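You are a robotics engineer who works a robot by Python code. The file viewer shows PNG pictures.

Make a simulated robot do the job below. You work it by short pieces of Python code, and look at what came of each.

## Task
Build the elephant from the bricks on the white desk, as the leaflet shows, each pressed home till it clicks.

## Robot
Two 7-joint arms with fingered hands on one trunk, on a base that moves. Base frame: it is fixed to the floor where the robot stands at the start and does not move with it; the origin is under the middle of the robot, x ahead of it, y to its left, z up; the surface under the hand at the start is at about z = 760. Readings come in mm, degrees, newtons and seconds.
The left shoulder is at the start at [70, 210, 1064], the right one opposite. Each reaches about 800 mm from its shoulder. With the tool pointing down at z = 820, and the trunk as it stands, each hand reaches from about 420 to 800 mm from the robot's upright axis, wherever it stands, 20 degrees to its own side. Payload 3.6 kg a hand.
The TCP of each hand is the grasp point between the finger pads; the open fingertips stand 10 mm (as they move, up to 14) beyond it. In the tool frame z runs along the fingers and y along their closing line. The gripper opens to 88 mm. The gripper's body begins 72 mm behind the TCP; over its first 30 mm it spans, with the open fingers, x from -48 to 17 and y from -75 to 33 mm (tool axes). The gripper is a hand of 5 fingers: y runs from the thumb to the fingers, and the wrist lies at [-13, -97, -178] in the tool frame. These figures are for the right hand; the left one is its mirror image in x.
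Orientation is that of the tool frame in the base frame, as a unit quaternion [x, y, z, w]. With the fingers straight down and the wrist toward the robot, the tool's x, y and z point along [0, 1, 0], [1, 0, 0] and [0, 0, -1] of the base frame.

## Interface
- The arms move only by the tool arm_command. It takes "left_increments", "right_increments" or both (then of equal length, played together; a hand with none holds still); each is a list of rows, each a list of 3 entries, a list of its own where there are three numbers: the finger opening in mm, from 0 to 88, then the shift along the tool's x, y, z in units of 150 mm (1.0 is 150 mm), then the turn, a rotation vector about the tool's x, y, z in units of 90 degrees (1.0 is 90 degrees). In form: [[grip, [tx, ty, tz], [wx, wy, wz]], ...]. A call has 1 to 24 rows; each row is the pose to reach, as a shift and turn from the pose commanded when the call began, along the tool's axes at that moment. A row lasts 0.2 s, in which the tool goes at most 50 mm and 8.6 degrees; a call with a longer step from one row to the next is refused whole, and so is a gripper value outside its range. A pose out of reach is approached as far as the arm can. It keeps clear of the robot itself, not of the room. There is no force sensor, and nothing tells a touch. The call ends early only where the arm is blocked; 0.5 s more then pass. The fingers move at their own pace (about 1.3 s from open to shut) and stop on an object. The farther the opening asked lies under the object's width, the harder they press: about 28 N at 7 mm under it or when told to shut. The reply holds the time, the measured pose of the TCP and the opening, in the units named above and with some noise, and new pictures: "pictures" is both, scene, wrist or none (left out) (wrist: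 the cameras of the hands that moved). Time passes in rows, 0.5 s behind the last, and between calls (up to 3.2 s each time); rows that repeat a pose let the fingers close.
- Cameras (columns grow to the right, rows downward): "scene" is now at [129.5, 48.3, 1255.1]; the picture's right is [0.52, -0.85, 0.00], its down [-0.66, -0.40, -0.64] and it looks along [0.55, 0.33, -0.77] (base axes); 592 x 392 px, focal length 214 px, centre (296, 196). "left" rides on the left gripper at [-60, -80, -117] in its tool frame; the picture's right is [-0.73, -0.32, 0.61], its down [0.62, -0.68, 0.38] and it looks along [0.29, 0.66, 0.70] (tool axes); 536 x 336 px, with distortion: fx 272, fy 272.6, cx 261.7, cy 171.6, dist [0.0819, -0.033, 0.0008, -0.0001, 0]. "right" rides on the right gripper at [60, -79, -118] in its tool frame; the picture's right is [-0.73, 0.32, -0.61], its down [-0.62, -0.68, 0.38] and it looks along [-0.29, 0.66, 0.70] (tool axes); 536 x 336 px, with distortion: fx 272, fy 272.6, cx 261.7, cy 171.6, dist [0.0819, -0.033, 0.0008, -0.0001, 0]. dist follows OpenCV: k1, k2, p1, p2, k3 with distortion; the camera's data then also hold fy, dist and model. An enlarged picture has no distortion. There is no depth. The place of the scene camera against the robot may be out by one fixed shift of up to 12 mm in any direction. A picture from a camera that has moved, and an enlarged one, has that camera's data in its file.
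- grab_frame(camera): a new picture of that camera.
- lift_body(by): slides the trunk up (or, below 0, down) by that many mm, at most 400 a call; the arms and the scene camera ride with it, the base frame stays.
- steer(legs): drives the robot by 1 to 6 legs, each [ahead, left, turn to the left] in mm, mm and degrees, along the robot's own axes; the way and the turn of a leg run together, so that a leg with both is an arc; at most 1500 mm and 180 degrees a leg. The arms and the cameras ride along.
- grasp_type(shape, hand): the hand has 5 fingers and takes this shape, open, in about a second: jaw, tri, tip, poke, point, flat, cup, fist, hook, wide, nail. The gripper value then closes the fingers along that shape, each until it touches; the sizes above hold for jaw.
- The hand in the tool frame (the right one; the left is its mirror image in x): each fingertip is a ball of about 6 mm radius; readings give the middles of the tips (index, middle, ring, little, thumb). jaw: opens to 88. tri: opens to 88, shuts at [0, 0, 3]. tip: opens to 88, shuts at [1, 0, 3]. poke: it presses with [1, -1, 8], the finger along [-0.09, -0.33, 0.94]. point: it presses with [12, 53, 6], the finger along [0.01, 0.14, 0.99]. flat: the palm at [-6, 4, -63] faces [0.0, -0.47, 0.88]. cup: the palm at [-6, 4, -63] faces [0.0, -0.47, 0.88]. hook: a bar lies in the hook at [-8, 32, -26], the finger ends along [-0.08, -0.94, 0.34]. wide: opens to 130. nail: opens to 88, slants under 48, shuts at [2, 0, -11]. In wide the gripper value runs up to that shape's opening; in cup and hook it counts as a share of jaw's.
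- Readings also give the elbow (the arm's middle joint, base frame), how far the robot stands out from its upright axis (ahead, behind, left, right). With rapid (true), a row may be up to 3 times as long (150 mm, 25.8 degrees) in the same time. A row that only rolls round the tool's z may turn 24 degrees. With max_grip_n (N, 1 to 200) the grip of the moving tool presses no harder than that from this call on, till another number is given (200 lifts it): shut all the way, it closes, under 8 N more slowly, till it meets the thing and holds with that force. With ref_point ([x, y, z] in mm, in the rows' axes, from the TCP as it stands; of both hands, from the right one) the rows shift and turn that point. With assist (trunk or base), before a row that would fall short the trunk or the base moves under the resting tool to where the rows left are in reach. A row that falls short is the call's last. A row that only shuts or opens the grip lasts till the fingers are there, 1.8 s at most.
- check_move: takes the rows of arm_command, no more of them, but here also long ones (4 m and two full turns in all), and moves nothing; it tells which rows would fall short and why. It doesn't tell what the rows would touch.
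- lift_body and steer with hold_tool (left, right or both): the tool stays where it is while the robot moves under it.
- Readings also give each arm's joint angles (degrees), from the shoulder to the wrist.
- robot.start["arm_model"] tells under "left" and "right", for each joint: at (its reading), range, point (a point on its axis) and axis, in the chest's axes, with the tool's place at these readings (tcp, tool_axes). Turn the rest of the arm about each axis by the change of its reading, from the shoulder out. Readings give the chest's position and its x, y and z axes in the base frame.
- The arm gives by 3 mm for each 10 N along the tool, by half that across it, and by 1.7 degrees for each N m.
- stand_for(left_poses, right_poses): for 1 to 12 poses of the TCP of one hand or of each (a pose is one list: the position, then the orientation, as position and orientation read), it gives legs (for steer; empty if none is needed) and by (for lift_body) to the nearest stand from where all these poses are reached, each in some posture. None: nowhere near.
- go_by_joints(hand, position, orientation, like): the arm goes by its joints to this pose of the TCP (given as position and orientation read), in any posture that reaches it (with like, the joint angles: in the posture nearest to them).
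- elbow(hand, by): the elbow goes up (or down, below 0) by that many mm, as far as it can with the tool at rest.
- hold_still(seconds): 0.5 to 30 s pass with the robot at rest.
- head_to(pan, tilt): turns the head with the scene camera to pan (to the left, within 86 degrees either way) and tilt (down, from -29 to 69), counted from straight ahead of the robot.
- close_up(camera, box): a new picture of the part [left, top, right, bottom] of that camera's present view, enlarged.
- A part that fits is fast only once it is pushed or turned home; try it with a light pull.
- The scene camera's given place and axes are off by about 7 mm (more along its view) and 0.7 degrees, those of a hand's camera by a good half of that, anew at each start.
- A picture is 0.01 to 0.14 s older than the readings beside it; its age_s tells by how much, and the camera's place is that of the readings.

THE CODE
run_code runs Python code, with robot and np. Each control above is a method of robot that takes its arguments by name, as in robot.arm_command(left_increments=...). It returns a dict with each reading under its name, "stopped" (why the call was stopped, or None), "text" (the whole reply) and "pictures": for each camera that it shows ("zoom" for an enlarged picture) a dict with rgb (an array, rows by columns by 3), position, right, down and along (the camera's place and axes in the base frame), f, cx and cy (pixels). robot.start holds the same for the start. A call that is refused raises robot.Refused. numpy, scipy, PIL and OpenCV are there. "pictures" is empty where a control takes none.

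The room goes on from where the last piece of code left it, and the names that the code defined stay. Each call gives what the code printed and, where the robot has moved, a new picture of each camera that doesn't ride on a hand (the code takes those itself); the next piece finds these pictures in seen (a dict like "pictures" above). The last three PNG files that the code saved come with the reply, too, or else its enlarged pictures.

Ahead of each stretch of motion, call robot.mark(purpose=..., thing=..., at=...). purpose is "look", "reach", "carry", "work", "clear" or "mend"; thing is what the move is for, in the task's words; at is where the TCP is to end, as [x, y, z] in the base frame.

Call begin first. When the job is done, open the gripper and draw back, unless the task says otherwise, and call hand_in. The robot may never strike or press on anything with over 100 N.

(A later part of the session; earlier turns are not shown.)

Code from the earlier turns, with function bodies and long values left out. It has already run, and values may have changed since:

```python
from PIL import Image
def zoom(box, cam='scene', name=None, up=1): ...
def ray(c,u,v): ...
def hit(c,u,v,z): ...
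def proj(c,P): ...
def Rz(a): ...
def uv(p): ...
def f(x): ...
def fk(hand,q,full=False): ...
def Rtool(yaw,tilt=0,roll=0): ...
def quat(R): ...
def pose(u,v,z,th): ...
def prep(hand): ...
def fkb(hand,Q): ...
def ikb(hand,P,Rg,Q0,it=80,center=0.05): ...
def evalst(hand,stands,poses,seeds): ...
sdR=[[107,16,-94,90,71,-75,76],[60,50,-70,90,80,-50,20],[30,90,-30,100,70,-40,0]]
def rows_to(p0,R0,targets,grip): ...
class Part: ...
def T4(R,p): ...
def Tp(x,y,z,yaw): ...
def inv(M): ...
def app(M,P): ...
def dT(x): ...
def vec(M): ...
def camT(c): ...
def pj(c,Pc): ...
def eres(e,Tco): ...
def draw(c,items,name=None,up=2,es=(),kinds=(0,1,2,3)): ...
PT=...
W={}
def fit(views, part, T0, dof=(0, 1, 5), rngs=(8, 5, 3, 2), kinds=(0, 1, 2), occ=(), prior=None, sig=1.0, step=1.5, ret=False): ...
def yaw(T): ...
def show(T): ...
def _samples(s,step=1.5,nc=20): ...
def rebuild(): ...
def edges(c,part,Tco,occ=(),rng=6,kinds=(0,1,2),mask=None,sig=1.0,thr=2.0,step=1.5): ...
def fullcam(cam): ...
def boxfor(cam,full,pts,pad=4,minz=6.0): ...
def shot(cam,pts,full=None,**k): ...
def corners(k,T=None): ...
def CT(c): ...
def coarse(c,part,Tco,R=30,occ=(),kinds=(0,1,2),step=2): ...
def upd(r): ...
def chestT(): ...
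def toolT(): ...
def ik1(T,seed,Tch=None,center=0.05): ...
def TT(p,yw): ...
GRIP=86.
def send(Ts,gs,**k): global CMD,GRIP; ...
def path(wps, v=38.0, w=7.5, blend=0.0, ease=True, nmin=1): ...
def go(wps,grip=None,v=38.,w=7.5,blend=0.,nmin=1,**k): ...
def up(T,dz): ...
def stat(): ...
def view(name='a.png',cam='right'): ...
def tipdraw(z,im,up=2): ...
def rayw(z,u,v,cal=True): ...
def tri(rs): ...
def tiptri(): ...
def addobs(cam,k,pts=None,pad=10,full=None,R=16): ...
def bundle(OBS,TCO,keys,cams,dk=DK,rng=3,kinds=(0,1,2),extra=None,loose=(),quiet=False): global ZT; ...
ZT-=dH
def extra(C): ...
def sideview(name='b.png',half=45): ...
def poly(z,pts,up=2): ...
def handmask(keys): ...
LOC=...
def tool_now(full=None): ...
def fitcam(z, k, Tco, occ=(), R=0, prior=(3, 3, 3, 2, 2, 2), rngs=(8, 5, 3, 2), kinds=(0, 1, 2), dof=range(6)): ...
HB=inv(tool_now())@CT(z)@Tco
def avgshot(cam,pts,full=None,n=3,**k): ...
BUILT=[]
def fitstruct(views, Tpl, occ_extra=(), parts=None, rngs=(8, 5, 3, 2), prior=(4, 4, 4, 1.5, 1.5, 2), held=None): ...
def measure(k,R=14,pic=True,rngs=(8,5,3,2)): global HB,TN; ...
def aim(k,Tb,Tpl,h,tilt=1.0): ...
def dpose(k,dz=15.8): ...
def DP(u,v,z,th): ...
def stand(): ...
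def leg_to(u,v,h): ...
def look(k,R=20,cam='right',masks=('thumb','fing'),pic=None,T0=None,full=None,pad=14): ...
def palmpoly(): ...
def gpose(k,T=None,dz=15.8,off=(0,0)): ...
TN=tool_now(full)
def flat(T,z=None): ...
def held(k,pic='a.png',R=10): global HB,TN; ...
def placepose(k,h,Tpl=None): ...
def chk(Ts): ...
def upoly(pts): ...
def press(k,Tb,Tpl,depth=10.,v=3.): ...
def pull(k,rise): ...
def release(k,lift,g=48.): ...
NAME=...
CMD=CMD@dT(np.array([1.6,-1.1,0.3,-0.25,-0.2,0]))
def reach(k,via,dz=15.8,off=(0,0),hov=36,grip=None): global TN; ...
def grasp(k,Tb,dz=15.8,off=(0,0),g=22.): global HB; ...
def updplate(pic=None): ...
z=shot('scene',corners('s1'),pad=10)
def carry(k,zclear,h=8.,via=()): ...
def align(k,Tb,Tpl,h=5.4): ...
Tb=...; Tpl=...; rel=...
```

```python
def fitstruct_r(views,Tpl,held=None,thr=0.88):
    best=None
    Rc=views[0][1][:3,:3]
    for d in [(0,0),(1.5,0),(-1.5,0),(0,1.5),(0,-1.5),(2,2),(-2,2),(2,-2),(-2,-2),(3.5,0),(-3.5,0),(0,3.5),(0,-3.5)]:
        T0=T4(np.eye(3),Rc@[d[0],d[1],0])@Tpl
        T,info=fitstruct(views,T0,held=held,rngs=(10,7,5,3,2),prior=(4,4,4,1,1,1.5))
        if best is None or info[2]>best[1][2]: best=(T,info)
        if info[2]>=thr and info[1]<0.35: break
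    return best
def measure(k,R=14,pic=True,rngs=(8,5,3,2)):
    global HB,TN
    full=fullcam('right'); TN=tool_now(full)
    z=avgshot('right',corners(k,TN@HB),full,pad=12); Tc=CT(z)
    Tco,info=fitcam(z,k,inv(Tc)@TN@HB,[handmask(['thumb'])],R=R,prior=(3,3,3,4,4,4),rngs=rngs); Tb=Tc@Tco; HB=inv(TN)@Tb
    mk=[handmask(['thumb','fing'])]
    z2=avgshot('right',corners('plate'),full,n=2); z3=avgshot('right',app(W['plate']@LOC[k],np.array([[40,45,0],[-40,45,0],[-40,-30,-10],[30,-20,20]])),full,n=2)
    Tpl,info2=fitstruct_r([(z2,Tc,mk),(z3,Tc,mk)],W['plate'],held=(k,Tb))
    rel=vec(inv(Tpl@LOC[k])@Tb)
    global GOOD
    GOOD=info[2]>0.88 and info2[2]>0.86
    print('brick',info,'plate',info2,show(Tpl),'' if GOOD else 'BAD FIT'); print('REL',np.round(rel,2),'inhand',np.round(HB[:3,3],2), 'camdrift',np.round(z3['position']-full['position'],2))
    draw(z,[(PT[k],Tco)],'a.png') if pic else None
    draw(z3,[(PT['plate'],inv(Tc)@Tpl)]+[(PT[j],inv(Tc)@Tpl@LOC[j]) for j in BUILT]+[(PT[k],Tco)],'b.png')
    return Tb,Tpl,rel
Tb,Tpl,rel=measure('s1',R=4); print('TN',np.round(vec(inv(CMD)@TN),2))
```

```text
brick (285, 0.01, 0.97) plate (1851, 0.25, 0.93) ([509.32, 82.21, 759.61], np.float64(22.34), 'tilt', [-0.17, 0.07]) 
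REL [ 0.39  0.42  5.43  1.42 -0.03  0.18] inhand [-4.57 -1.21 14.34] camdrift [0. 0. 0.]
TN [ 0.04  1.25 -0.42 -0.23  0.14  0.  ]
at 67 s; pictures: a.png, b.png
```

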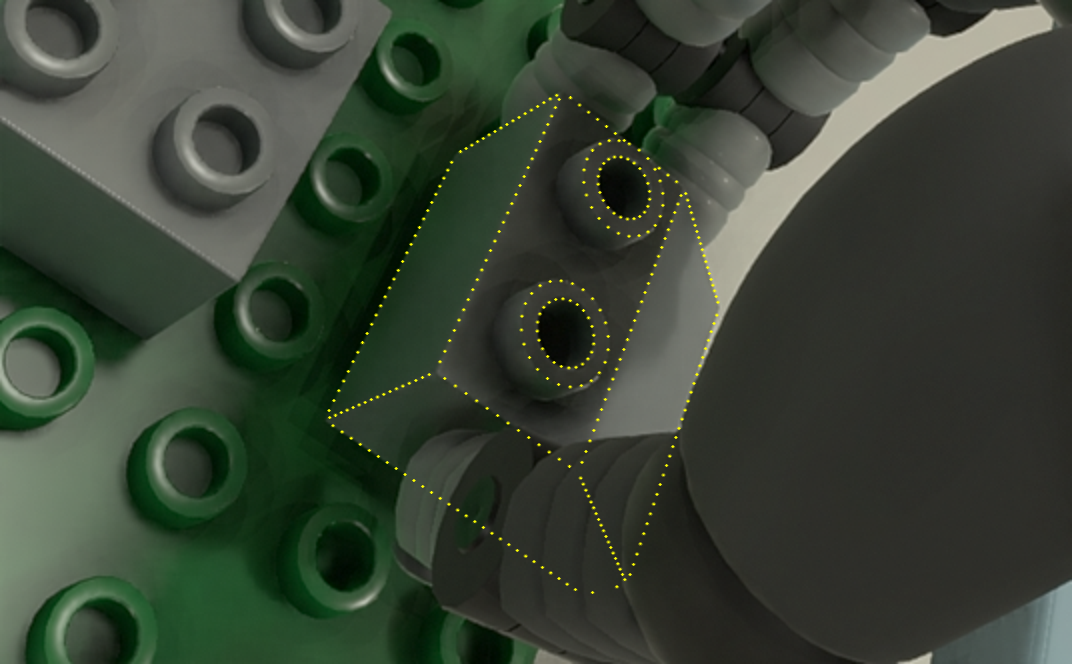

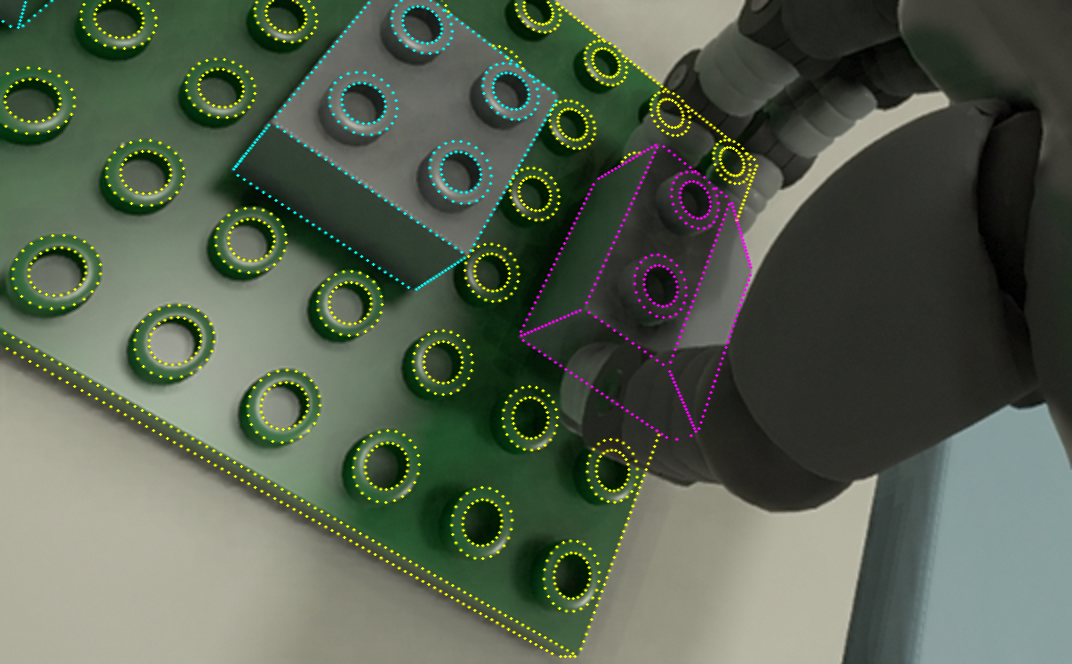

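```python
def press(k,Tb,Tpl,depth=10.,v=3.,tilt=1.0):
    A=aim(k,Tb,Tpl,3.8,tilt=tilt); B=up(A,-3.8-depth)
    Ts=path([A,B],v=v)+[B]; send(Ts,[GRIP]*len(Ts)); stat()
    out=measure(k,R=10); print('defl',np.round(vec(inv(CMD)@TN),2)); return out
def grasp(k,Tb,dz=15.8,off=(0,0),g=22.):
    global HB
    Tb=flat(Tb); W[k]=flat(Tb,ZT)
    G=gpose(k,Tb,dz,off); Gc=G.copy(); Gc[:3,3]-=(TN[:3,3]-CMD[:3,3])
    Ts=path([up(Gc,16),Gc],v=14,blend=0.3)
    send(Ts+[Gc,Gc],[GRIP]*len(Ts)+[GRIP,g]); stat()
    HB=inv(G)@Tb
    return G
W['plate']=Tp(508.2,81.3,ZT,22.35)
Tb,Tpl,rel=press('s1',Tb,Tpl)
```

```text
t 69.2 pos [530.6, 28.5, 780.1] err [  1.68  -0.47 -10.01   0.04   0.03  -0.16] gap 26.0 tips [[6.5, 18.9, 3.0], [-6.4, 19.1, 2.6], [-1.1, -20.0, 1.8]] q [93.7, 106.1, -143.9, 110.1, 5.7, -25.1, 89.4] elbow [323.8, -171.6, 1169.3]
brick (283, 0.09, 0.99) plate (1837, 0.26, 0.92) ([507.63, 81.43, 758.61], np.float64(22.51), 'tilt', [-0.06, 0.14]) 
REL [ 0.07 -0.04  1.54 -6.2   0.16  0.18] inhand [-6.55 -0.76 12.68] camdrift [0. 0. 0.]
defl [ 1.91 -0.62 -9.32  0.03 -0.03 -0.17]
at 69 s; pictures: scene, a.png, b.png
```

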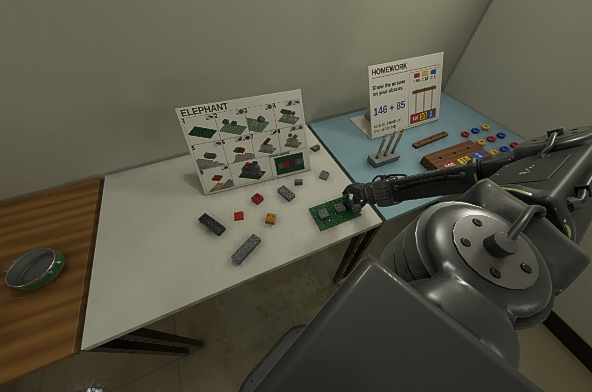

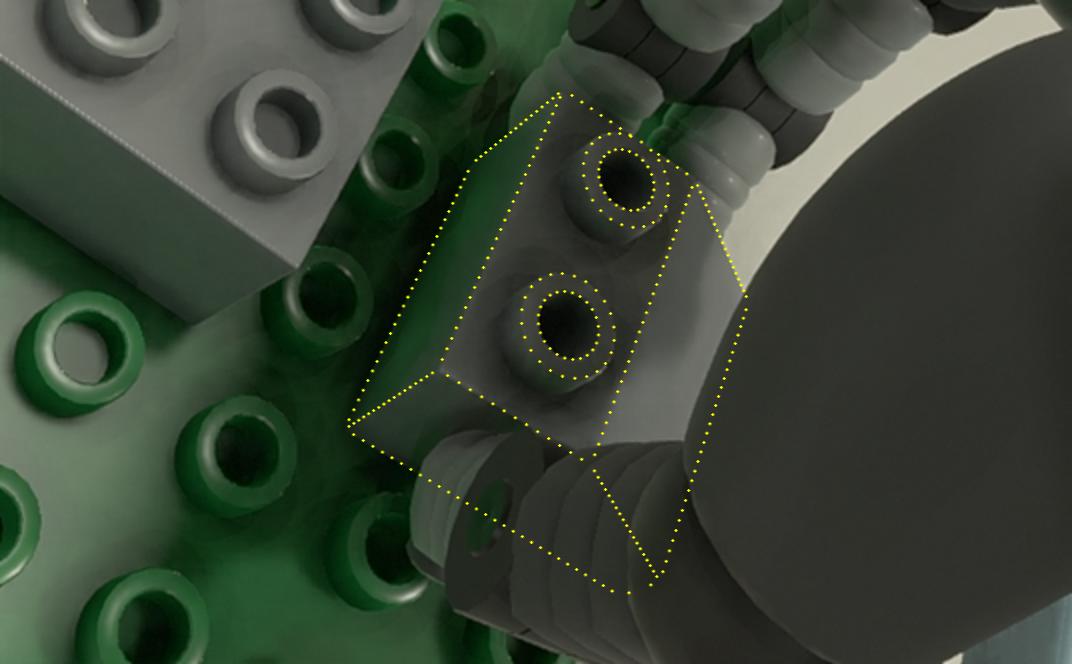

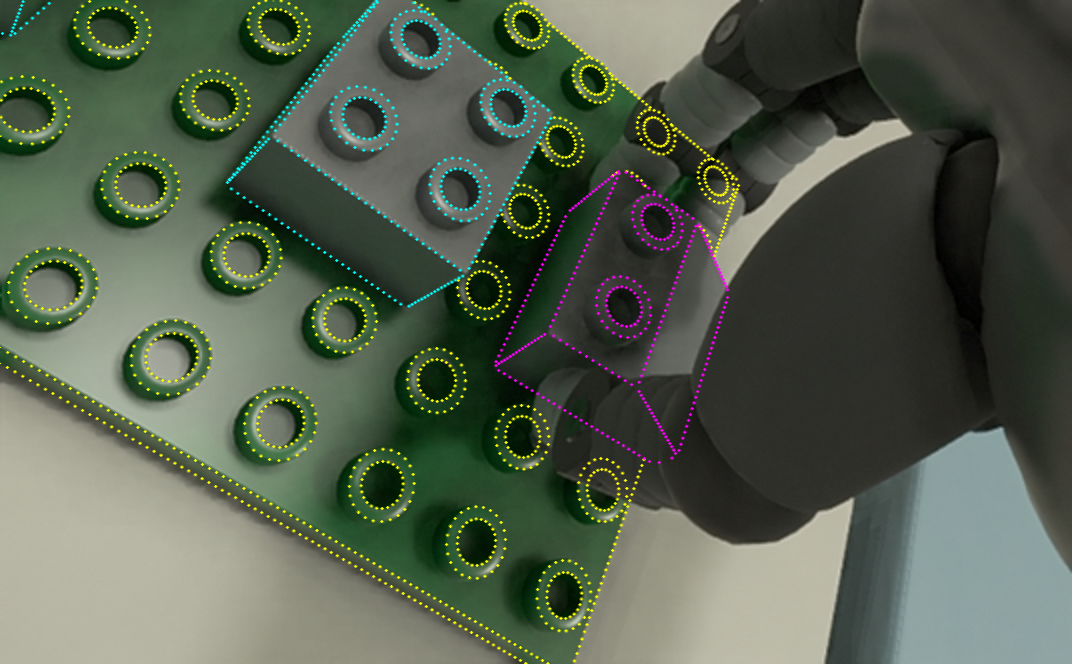

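```python
Tt=Tpl@LOC['s1']; Tact=TN
# rigid correction of the real hand, keeping the present spring load
Tnew=Tt@inv(Tb)@Tact; Tnew[:3,3]+=CMD[:3,3]-Tact[:3,3]
Tnew[:3,3]+=Tt[:3,:3]@np.array([0,-0.5,0])
Ts=path([Tnew],v=2,w=2.5); Ts.append(Ts[-1]); send(Ts,[GRIP]*len(Ts)); stat()
Tb,Tpl,rel=measure('s1',R=10); print('defl',np.round(vec(inv(CMD)@TN),2))
```

```text
t 70.6 pos [531.6, 27.3, 778.9] err [ 3.1   0.07 -9.43  0.33 -0.07 -0.21] gap 26.6 tips [[7.6, 17.7, 3.7], [-7.7, 19.1, 1.6], [-1.0, -19.2, 1.3]] q [90.4, 106.1, -141.6, 107.0, 4.4, -16.3, 94.7] elbow [324.8, -173.0, 1177.1]
brick (284, 0.07, 0.99) plate (1820, 0.22, 0.94) ([507.76, 81.26, 758.54], np.float64(22.5), 'tilt', [-0.13, 0.02]) 
REL [ 0.04 -0.01  0.9  -3.18  0.19  0.31] inhand [-6.79 -0.56 12.23] camdrift [0. 0. 0.]
defl [ 3.53 -0.72 -9.29  0.16 -0.18 -0.08]
at 71 s; pictures: scene, a.png, b.png
```

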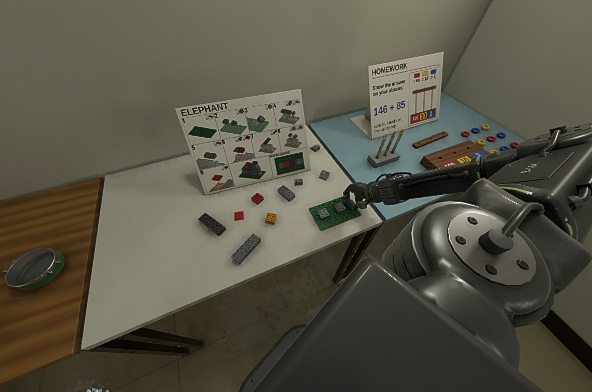

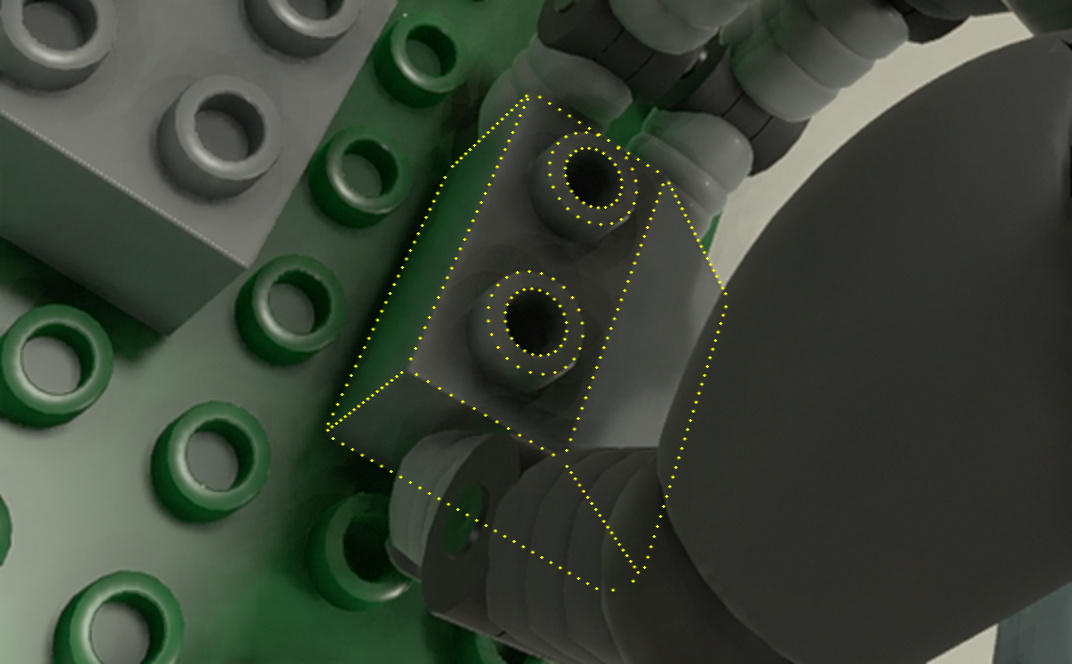

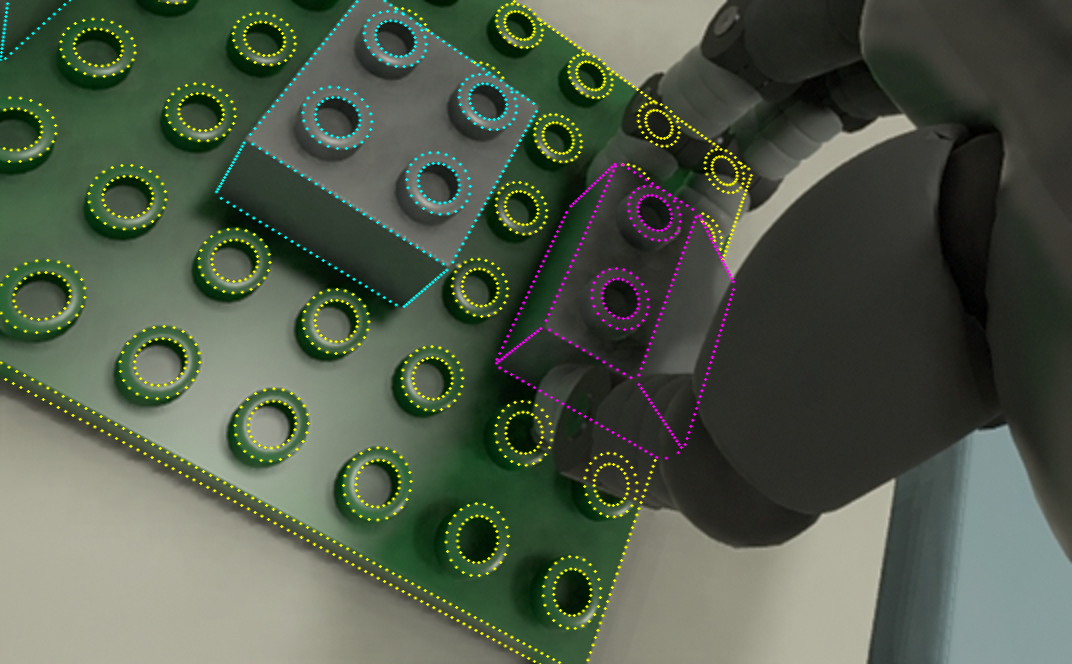

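```python
def rollabout(k,Tpl,ang,piv,dz=0.,dy=0.,axis=0):
    Tt=Tpl@LOC[k]; x=np.zeros(6); x[3+axis]=ang
    Pv=Tt@T4(np.eye(3),piv)
    Tn=Pv@dT(x)@inv(Pv)@TN; Tn[:3,:3]=(Pv@dT(x)@inv(Pv)@CMD)[:3,:3]; Tn[:3,3]+=CMD[:3,3]-TN[:3,3]
    Tn[:3,3]+=Tt[:3,:3]@np.array([0,dy,dz]); return Tn
Ts=path([rollabout('s1',Tpl,5,[0,15.7,0],dz=-1,dy=0.3)],v=2,w=2.5); Ts.append(Ts[-1]); send(Ts,[GRIP]*len(Ts)); stat()
Tb,Tpl,rel=measure('s1',R=10); print('defl',np.round(vec(inv(CMD)@TN),2))
```

```text
t 72.2 pos [531.9, 26.2, 778.2] err [ 3.89e+00 -8.00e-02 -1.04e+01  3.70e-01 -1.00e-02 -4.30e-01] gap 27.1 tips [[7.6, 17.7, 3.7], [-7.4, 19.4, 1.9], [-0.1, -20.4, 1.0]] q [90.0, 106.1, -141.8, 103.5, -0.2, -8.5, 102.2] elbow [324.8, -173.0, 1177.1]
brick (282, 0.04, 0.93) plate (1862, 0.21, 0.93) ([508.18, 81.25, 759.21], np.float64(22.52), 'tilt', [-0.14, 0.06]) 
REL [-0.28  0.94  0.63  2.39  0.06  0.33] inhand [-5.43 -1.17 12.19] camdrift [0. 0. 0.]
defl [  3.97  -0.05 -11.58   0.24  -0.02  -0.36]
at 72 s; pictures: scene, a.png, b.png
```

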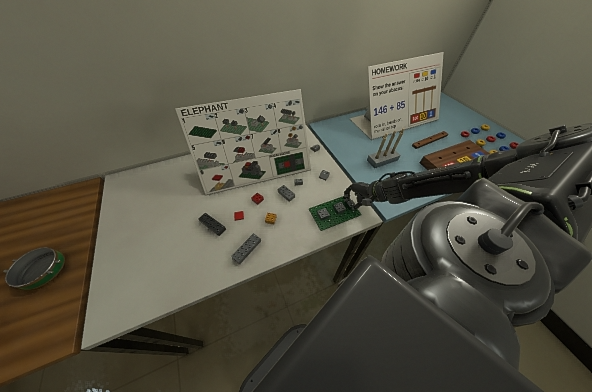

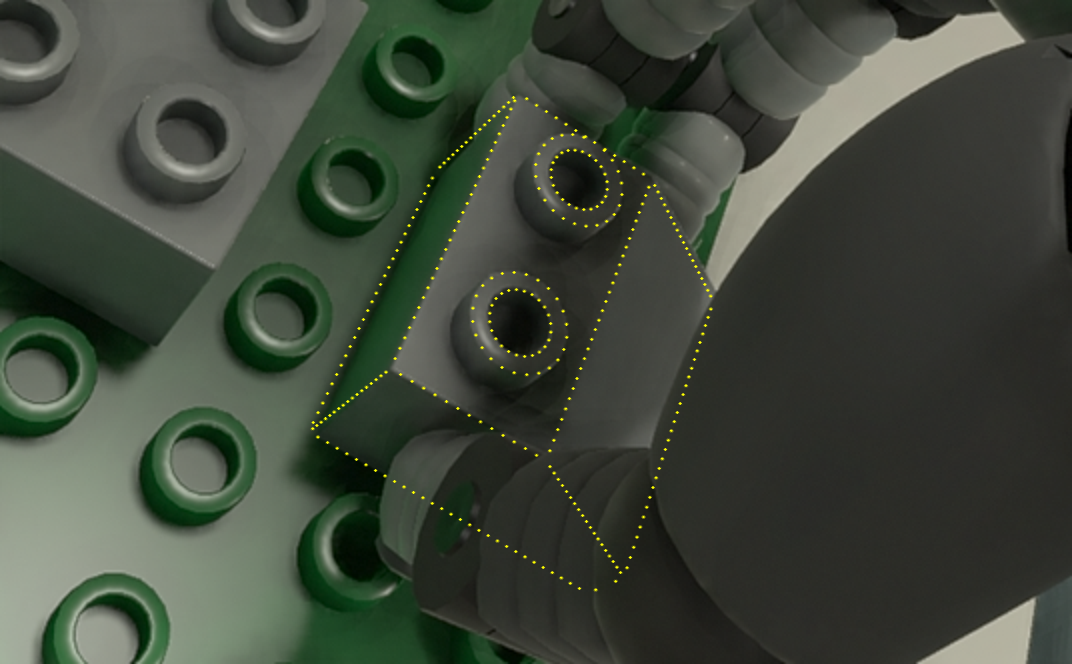

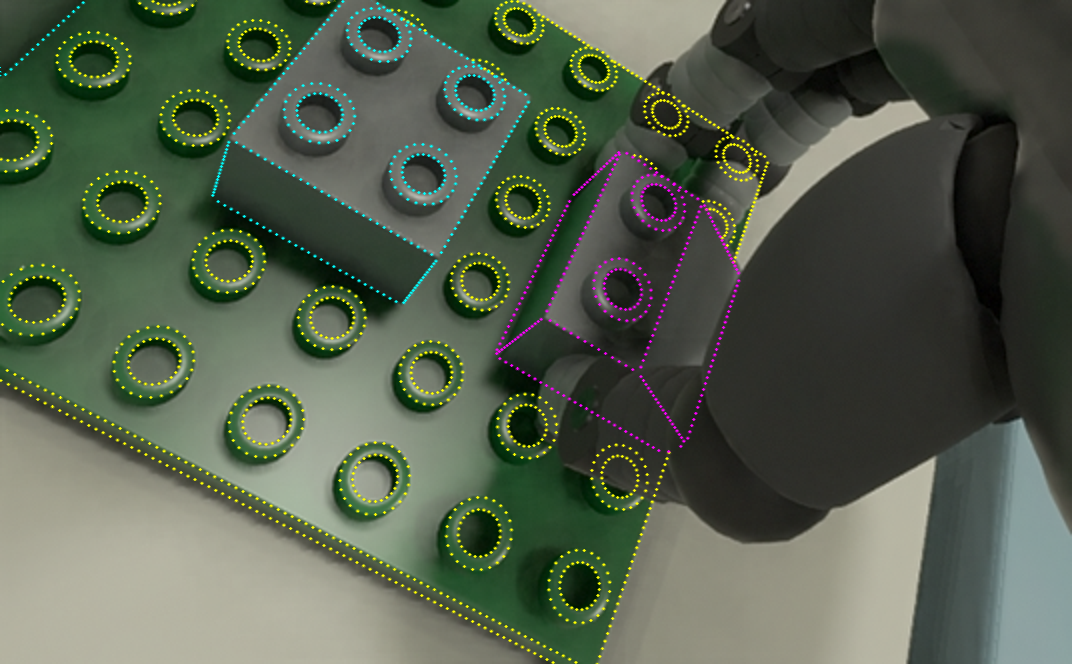

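```python
def score(z,k,Tco,occ):
    e=edges(z,PT[k],Tco,occ,3,(0,1,2)); r=eres(e,Tco)/e['w']
    return float((e['w']*np.exp(-0.5*(r/0.6)**2)).sum())
def measure(k,R=14,pic=True,rngs=(8,5,3,2),seated=True):
    global HB,TN,GOOD,ZB
    full=fullcam('right'); TN=tool_now(full)
    z=avgshot('right',corners(k,TN@HB),full,pad=12,n=4); Tc=CT(z); ZB=z
    mk=[handmask(['thumb','fing'])]
    z2=avgshot('right',corners('plate'),full,n=2); z3=avgshot('right',app(W['plate']@LOC[k],np.array([[40,45,0],[-40,45,0],[-40,-30,-10],[30,-20,20]])),full,n=2)
    Tpl,info2=fitstruct_r([(z2,Tc,mk),(z3,Tc,mk)],W['plate'],held=(k,TN@HB))
    occ=[handmask(['thumb'])]+[(PT[j],inv(Tc)@Tpl@(np.eye(4) if j=='plate' else LOC[j])) for j in ['plate']+BUILT]
    inits=[(inv(Tc)@TN@HB,R)]
    if np.linalg.norm(vec(inv(Tpl@LOC[k])@TN@HB)[:3])<7:
        inits+=[(inv(Tc)@Tpl@LOC[k],0),(inv(Tc)@Tpl@LOC[k]@Tp(0,0,2,0),6)]
    res=[]
    for T0,RR in inits:
        Tco,info=fitcam(z,k,T0,occ,R=RR,prior=(3,3,3,4,4,4),rngs=rngs); res.append((score(z,k,Tco,occ),Tco,info))
    res.sort(key=lambda x:-x[0]); sc,Tco,info=res[0]; Tb=Tc@Tco; HB=inv(TN)@Tb
    rel=vec(inv(Tpl@LOC[k])@Tb)
    GOOD=info[2]>0.88 and info2[2]>0.86
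    print('brick',info,[round(x[0],1) for x in res],'plate',info2,show(Tpl),'' if GOOD else 'BAD FIT')
    cz=app(inv(Tpl@LOC[k])@Tb,PT[k].V[PT[k].V[:,2]==0])[:,2]
    print('REL',np.round(rel,2),'corner z',np.round(cz,2),'inhand',np.round(HB[:3,3],2))
    draw(z,[(PT[k],Tco)],'a.png') if pic else None
    draw(z3,[(PT['plate'],inv(Tc)@Tpl)]+[(PT[j],inv(Tc)@Tpl@LOC[j]) for j in BUILT]+[(PT[k],Tco)],'b.png')
    return Tb,Tpl,rel
Tb,Tpl,rel=measure('s1',R=10)
zs=avgshot('scene',corners('s1',Tb),pad=3); Image.fromarray((255*(zs['rgb']/255.)**0.6).astype(np.uint8)).crop((148,98,444,294)).resize((1184,784),Image.BICUBIC).save('c.png')
```

```text
brick (284, 0.0, 0.94) [73.9, 73.8, 73.6] plate (1863, 0.21, 0.93) ([508.18, 81.25, 759.21], np.float64(22.52), 'tilt', [-0.14, 0.06]) 
REL [-0.25  0.96  0.61  2.47 -0.02  0.29] corner z [-0.07  1.28 -0.06  1.29] inhand [-5.41 -1.14 12.21]
at 72 s; pictures: a.png, b.png, c.png
```

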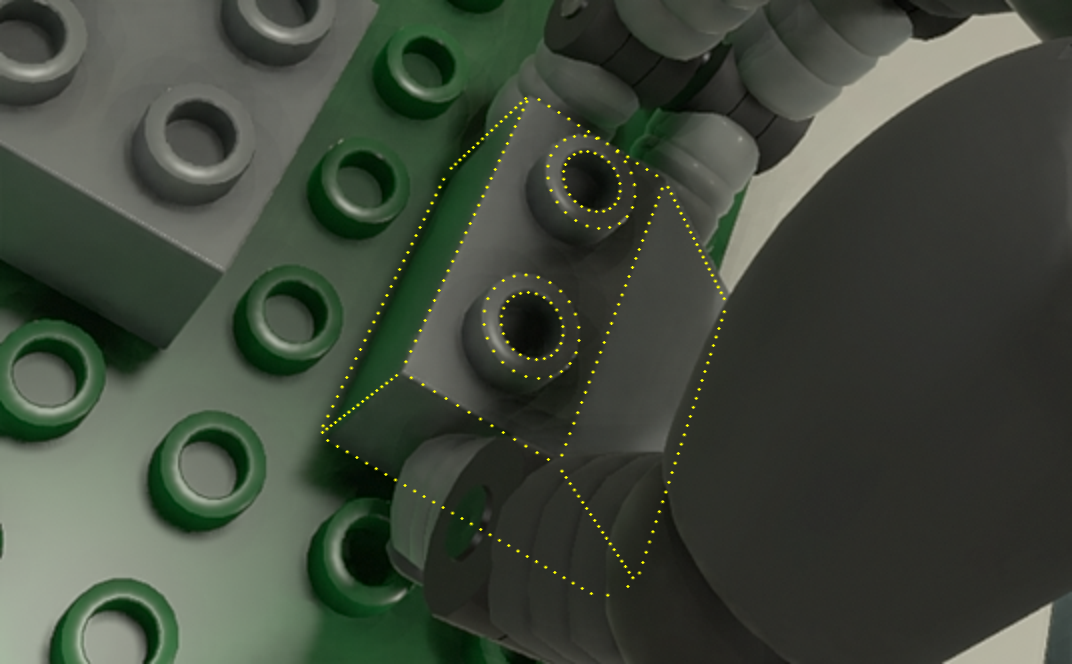

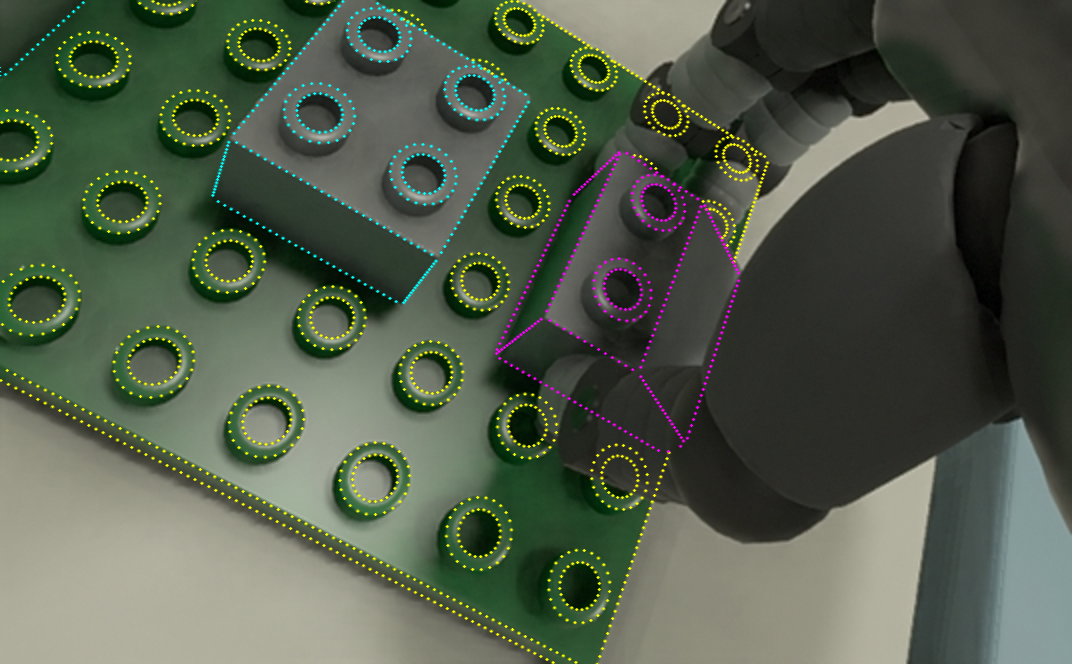

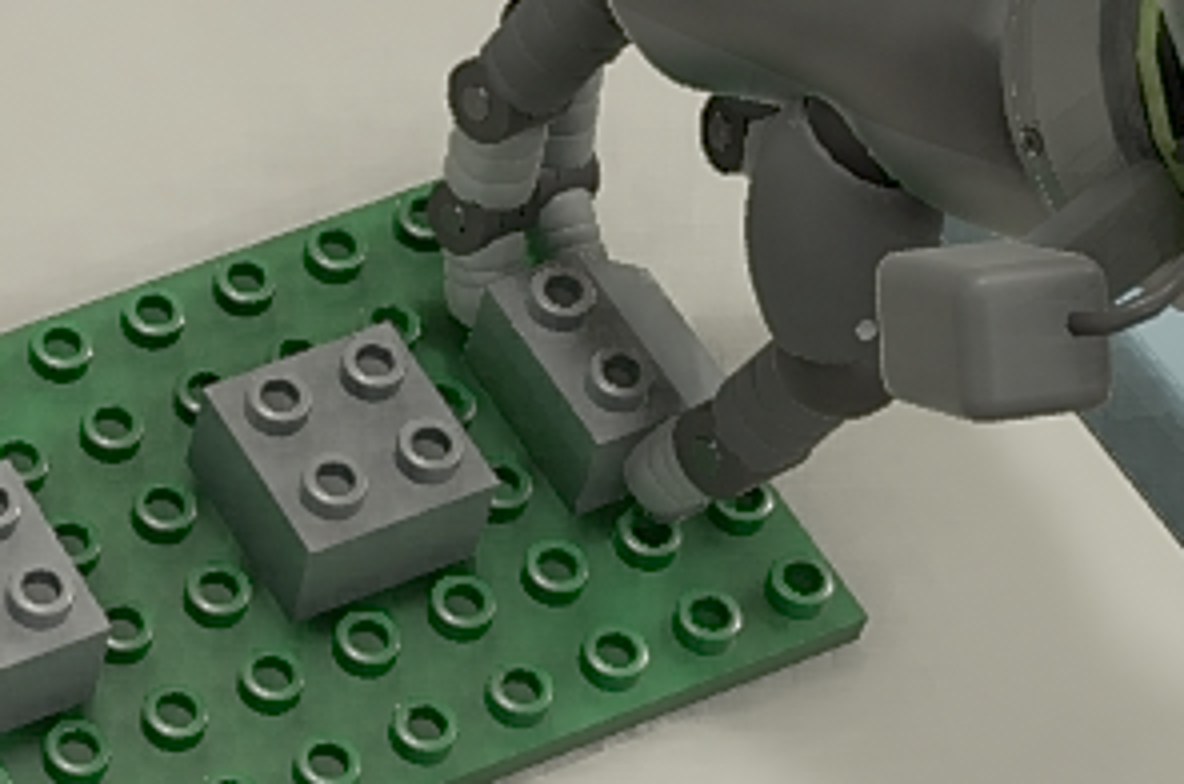

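```python
z=ZB; Tc=CT(z); k='s1'
occ=[handmask(['thumb'])]
T0=inv(Tc)@Tpl@LOC[k]
im1=draw(z,[(PT[k],T0)],up=3,kinds=(0,1,2))
Tco,info=fitcam(z,k,T0,occ,kinds=(0,1),rngs=(6,4,3,2)); print(info,np.round(vec(inv(T0)@Tco),2),score(z,k,Tco,occ),score(z,k,T0,occ))
im2=draw(z,[],up=3)
Image.fromarray(np.hstack([im1[100:950,400:1200],im2[100:950,400:1200]])).save('a.png')
e=edges(z,PT[k],T0,occ,6,(0,1,2)); r=eres(e,T0)/e['w']
for kk in (0,1,2): print(kk,np.round(r[e['K']==kk],1).tolist(), np.round(e['w'][e['K']==kk],1).tolist())
```

```text
(243, 0.06, 0.98) [-0.44  1.06  0.96  2.64 -0.01  0.33] 73.18737104407977 39.184467979537985
0 [4.1, -0.7, -0.6, -0.4, -0.4, -0.4, -0.0, 0.0, 0.5, 0.4, 1.4, 1.4, 1.5, 1.4, 1.6, -0.0, 0.6, 0.8, 0.8, 0.8, 2.5, 0.8, -6.3, -4.9, -3.3, -1.7, 1.7, 1.5, 2.0, -1.6, 1.3, 2.1, 2.0, 3.4, 1.5, 6.0, 4.4, 2.2, 2.3, 1.9, -0.1, 1.0, 2.3, -1.4, -1.4, -1.2, -1.0, -1.1, -1.0, -1.1, -0.9, -0.9, -0.9, -0.6, -0.8, -0.5, -0.6, -0.3, -0.5, -0.3, -0.5, -0.5, -1.0, -0.5, -1.1, -0.8, -0.7, -0.7, -0.7, -0.5, -0.7, -0.7, -0.8, -0.4, -0.4, -0.3, -0.2, -0.2, 0.1] [1.0, 0.3, 0.4, 0.5, 0.4, 0.4, 0.5, 0.5, 0.4, 0.4, 1.0, 1.0, 1.0, 1.0, 1.0, 0.7, 1.0, 1.0, 1.0, 1.0, 1.0, 0.3, 1.0, 1.0, 1.0, 1.0, 1.0, 1.0, 1.0, 1.0, 1.0, 1.0, 0.7, 0.9, 0.7, 1.0, 0.7, 0.4, 0.4, 0.6, 0.4, 1.0, 1.0, 1.0, 1.0, 1.0, 1.0, 1.0, 1.0, 1.0, 1.0, 1.0, 1.0, 1.0, 1.0, 1.0, 1.0, 1.0, 1.0, 1.0, 1.0, 1.0, 0.7, 0.8, 0.9, 0.9, 0.8, 0.9, 0.6, 0.6, 0.6, 0.6, 0.8, 0.9, 1.0, 1.0, 1.0, 1.0, 0.8]
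1 [-1.0, -1.0, -0.9, 3.9, 3.7, 4.1, 3.9, 3.7, 3.1, 3.0, 3.0, 3.3, 4.8, 4.4, -1.1, -0.8, 3.8, 4.6, -2.6, -0.6, 4.2, 0.2] [0.9, 0.9, 0.6, 1.0, 1.0, 1.0, 1.0, 1.0, 1.0, 1.0, 0.9, 1.0, 1.0, 1.0, 0.6, 0.6, 0.8, 0.8, 0.7, 0.6, 0.9, 0.9]
2 [-1.1, -1.4, -0.8, -0.5, 0.3, 0.6, 0.8, 1.7, 1.2, 1.3, 1.2, 1.4, 0.9, 1.0, 0.5, -0.3, -1.1, -1.1, -1.4, -1.3, -1.3, -2.0, -1.7, -1.1, -0.1, 0.3, 1.2, 1.3, 1.3, 1.5, 1.7, 1.9, 1.5, 1.4, 0.8, -0.0, -0.4, -1.0, -1.3, -1.4] [1.0, 1.0, 1.0, 1.0, 1.0, 1.0, 1.0, 1.0, 1.0, 1.0, 1.0, 1.0, 1.0, 1.0, 1.0, 1.0, 1.0, 1.0, 1.0, 1.0, 1.0, 1.0, 1.0, 1.0, 1.0, 1.0, 1.0, 1.0, 1.0, 1.0, 1.0, 1.0, 1.0, 1.0, 1.0, 0.8, 1.0, 1.0, 1.0, 1.0]
at 72 s; pictures: a.png
```

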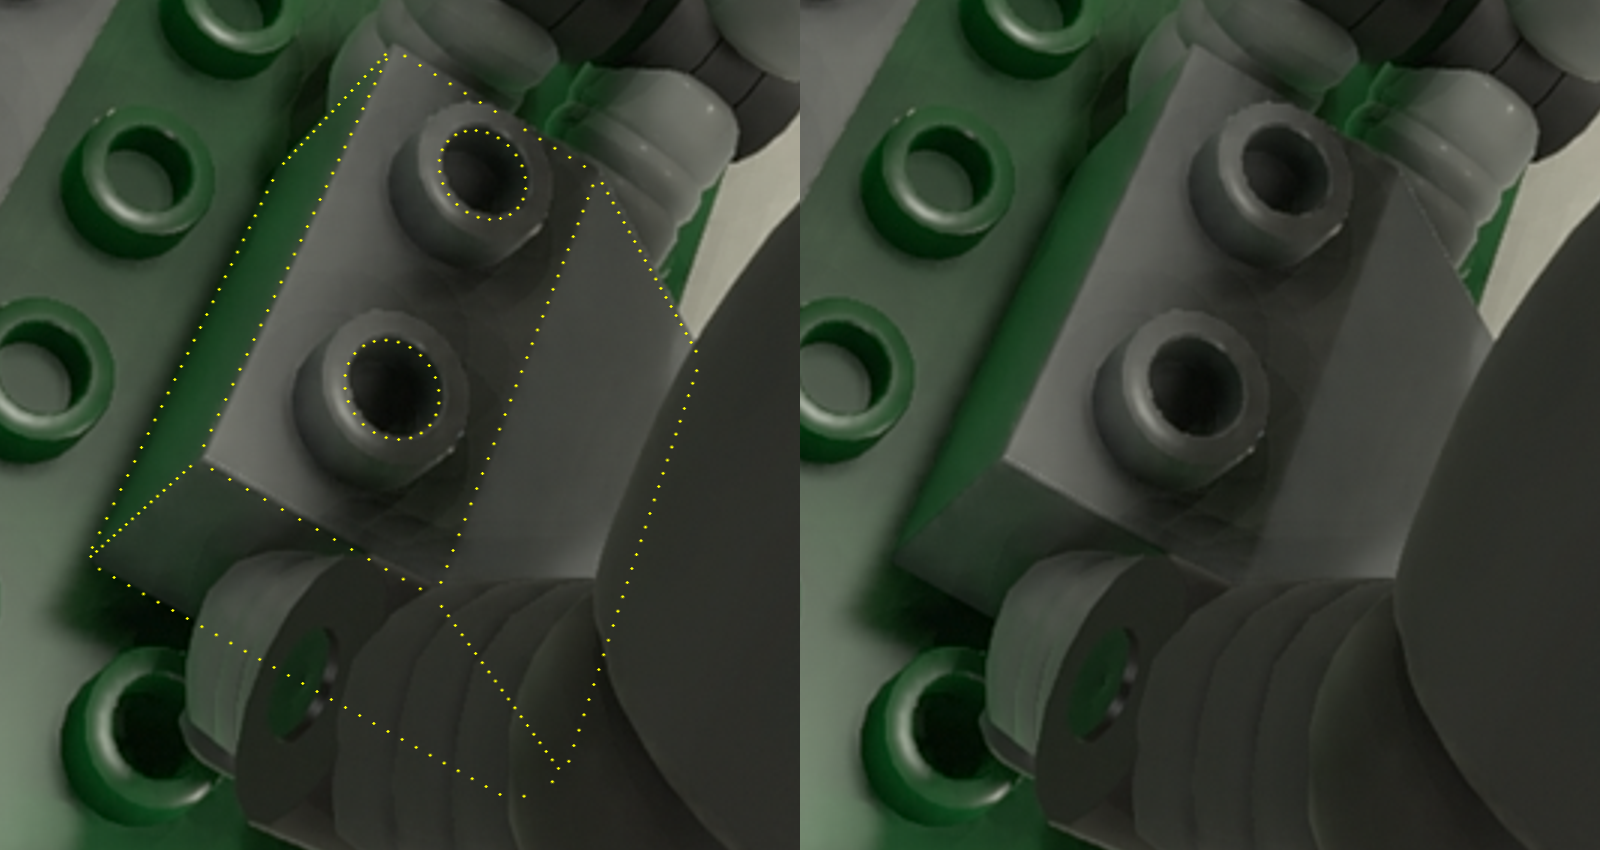

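```python
_fitcam=fitcam
def fitcam(z,k,Tco,occ=(),R=0,prior=(3,3,3,2,2,2),rngs=(8,5,3,2),kinds=(0,2),dof=range(6)):
    return _fitcam(z,k,Tco,occ,R,prior,rngs,kinds,dof)
def score(z,k,Tco,occ):
    e=edges(z,PT[k],Tco,occ,3,(0,2)); r=eres(e,Tco)/e['w']
    return float((e['w']*np.exp(-0.5*(r/0.6)**2)).sum())
Tb,Tpl,rel=measure('s1',R=10,pic=False)
def pull(k,rise=3.2,lat=1.0):
    d=TN[:3,3]-CMD[:3,3]; d[:2]*=lat
    T=CMD.copy(); T[:3,3]+=d; T2=up(T,rise)
    go([T2],v=6)
    Tb,Tpl,rel=measure(k,R=10,pic=True)
    lift=(Tpl@LOC[k])[2,3]-(ZT+LOC[k][2,3]); print('plate lifted under the brick by',round(lift,2),'defl',np.round(vec(inv(CMD)@TN),2))
    return Tb,Tpl,rel,lift
if abs(rel[2])<0.35:
    Tb,Tpl,rel,lift=pull('s1',rise=4)
```

```text
brick (270, 0.04, 0.99) [89.5, 89.4, 89.4] plate (1864, 0.21, 0.93) ([508.18, 81.25, 759.21], np.float64(22.52), 'tilt', [-0.14, 0.06]) 
REL [ 0.75 -0.16 -0.21 -0.04 -0.57  0.43] corner z [-0.35 -0.37 -0.04 -0.06] inhand [-6.66 -0.13 12.8 ]
brick (265, 0.03, 0.99) [88.7, 88.7, 88.7] plate (1836, 0.22, 0.93) ([508.33, 80.95, 763.58], np.float64(21.86), 'tilt', [0.92, -1.32]) 
REL [ 0.65 -0.12 -0.11  0.36 -0.51  0.29] corner z [-0.35 -0.15 -0.07  0.13] inhand [-6.56 -0.39 14.06]
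plate lifted under the brick by 2.12 defl [-0.82 -0.46  0.04  0.19 -0.07  0.02]
at 74 s; pictures: scene, a.png, b.png
```

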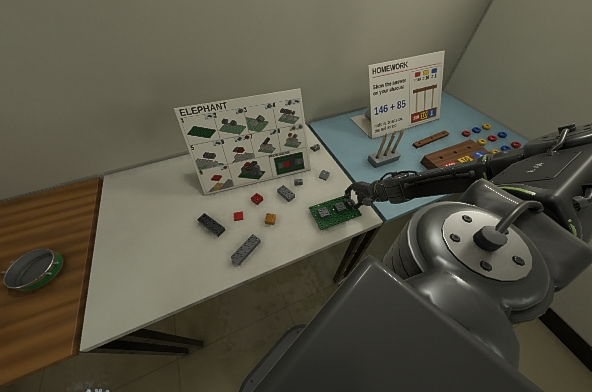

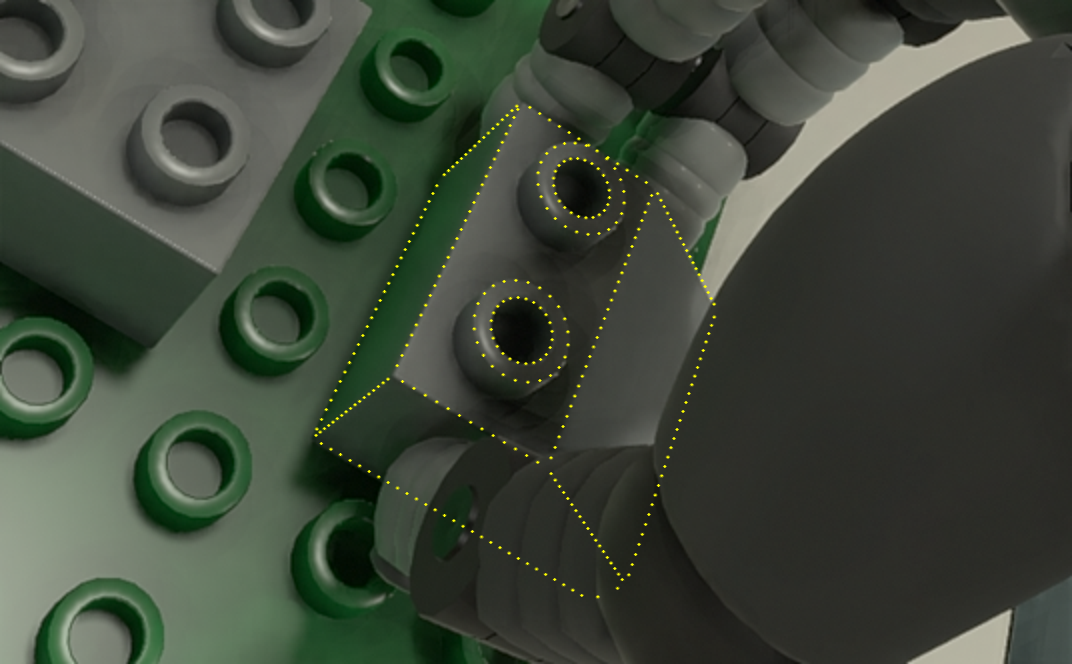

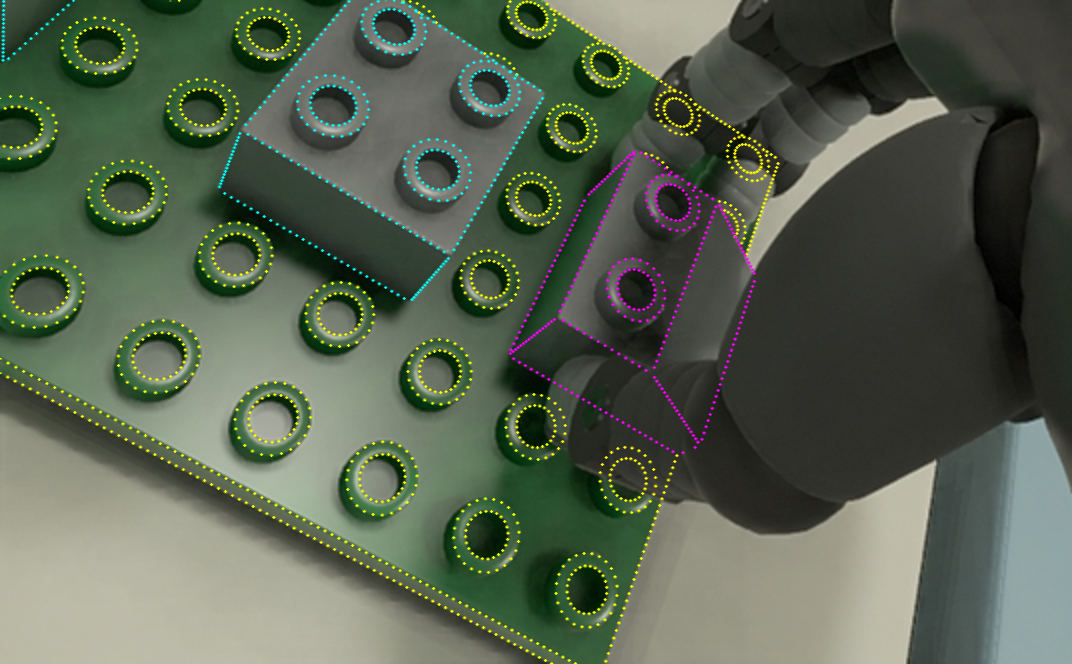

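```python
release('s1',lift+0.5); stat()
# 1x2: take local x across the narrow side
PT['g12']=Part(1,2); W['g12']=W['g12']@Tp(0,0,0,-90); LOC['g12']=LOC['g12']@Tp(0,0,0,90)
W['plate']=Tp(508.2,81.2,ZT,22.0)
print(np.round(dpose('g12'),1))
print(evalst('right',[(40,190,21.5,1197)],[dpose('g12'),(502,-175,801,90),(502,-175,840,90)],sdR)[:2])
Tb=reach('g12',[up(CMD,30)],dz=15.8,grip=None)
Tpl=updplate('b.png')
```

```text
t 75.7 pos [532.5, 25.5, 781.0] err [-0.6   0.29 -0.67  0.23  0.06  0.03] gap 48.7 tips [[7.1, 29.5, 2.7], [-7.5, 30.9, 3.3], [-0.2, -31.0, 2.7]] q [88.1, 107.2, -139.6, 105.3, 0.5, -9.5, 101.2] elbow [317.5, -176.9, 1180.8]
[673.3 -55.  775.5 -16.2]
(array([[32.99135576, 14.01879321, 21.50095144]]), array([[[  56.2773764 ,   68.14791526,  -91.86631682,   88.63396915,
           30.76511112,  -48.00864424,   91.31446306],
        [  54.19606554,   92.00610864, -100.60863646,   80.84875151,
          149.98120679,  -52.48118063, -117.96603433],
        [  66.12728728,   97.3238995 , -104.79083716,   86.01787197,
          142.49904856,  -56.4366127 , -110.23763253]]]))
t 77.9 pos [643.0, 206.4, 811.5] err [-0.43 -0.17  0.01  0.23  0.26  0.01] gap 48.1 tips [[7.2, 29.5, 3.2], [-7.3, 29.4, 3.5], [0.7, -31.4, 3.6]] q [73.1, 71.9, -108.1, 94.8, 34.7, -48.7, 93.3] elbow [443.6, -35.7, 1155.3]
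TN [-0.83 -0.45 -0.25  0.14  0.05  0.06]
look g12 (277, 0.04, 0.99) ([643.01, 205.83, 759.54], np.float64(6.24), 'tilt', [-0.42, 0.01]) d [-0.12 -1.02 -0.17]
plate by scene ([505.11, 84.2, 767.64], np.float64(23.71), 'tilt', [0.72, -0.82]) (1353, 0.73, 0.63)
at 78 s; pictures: scene, a.png, b.png
```

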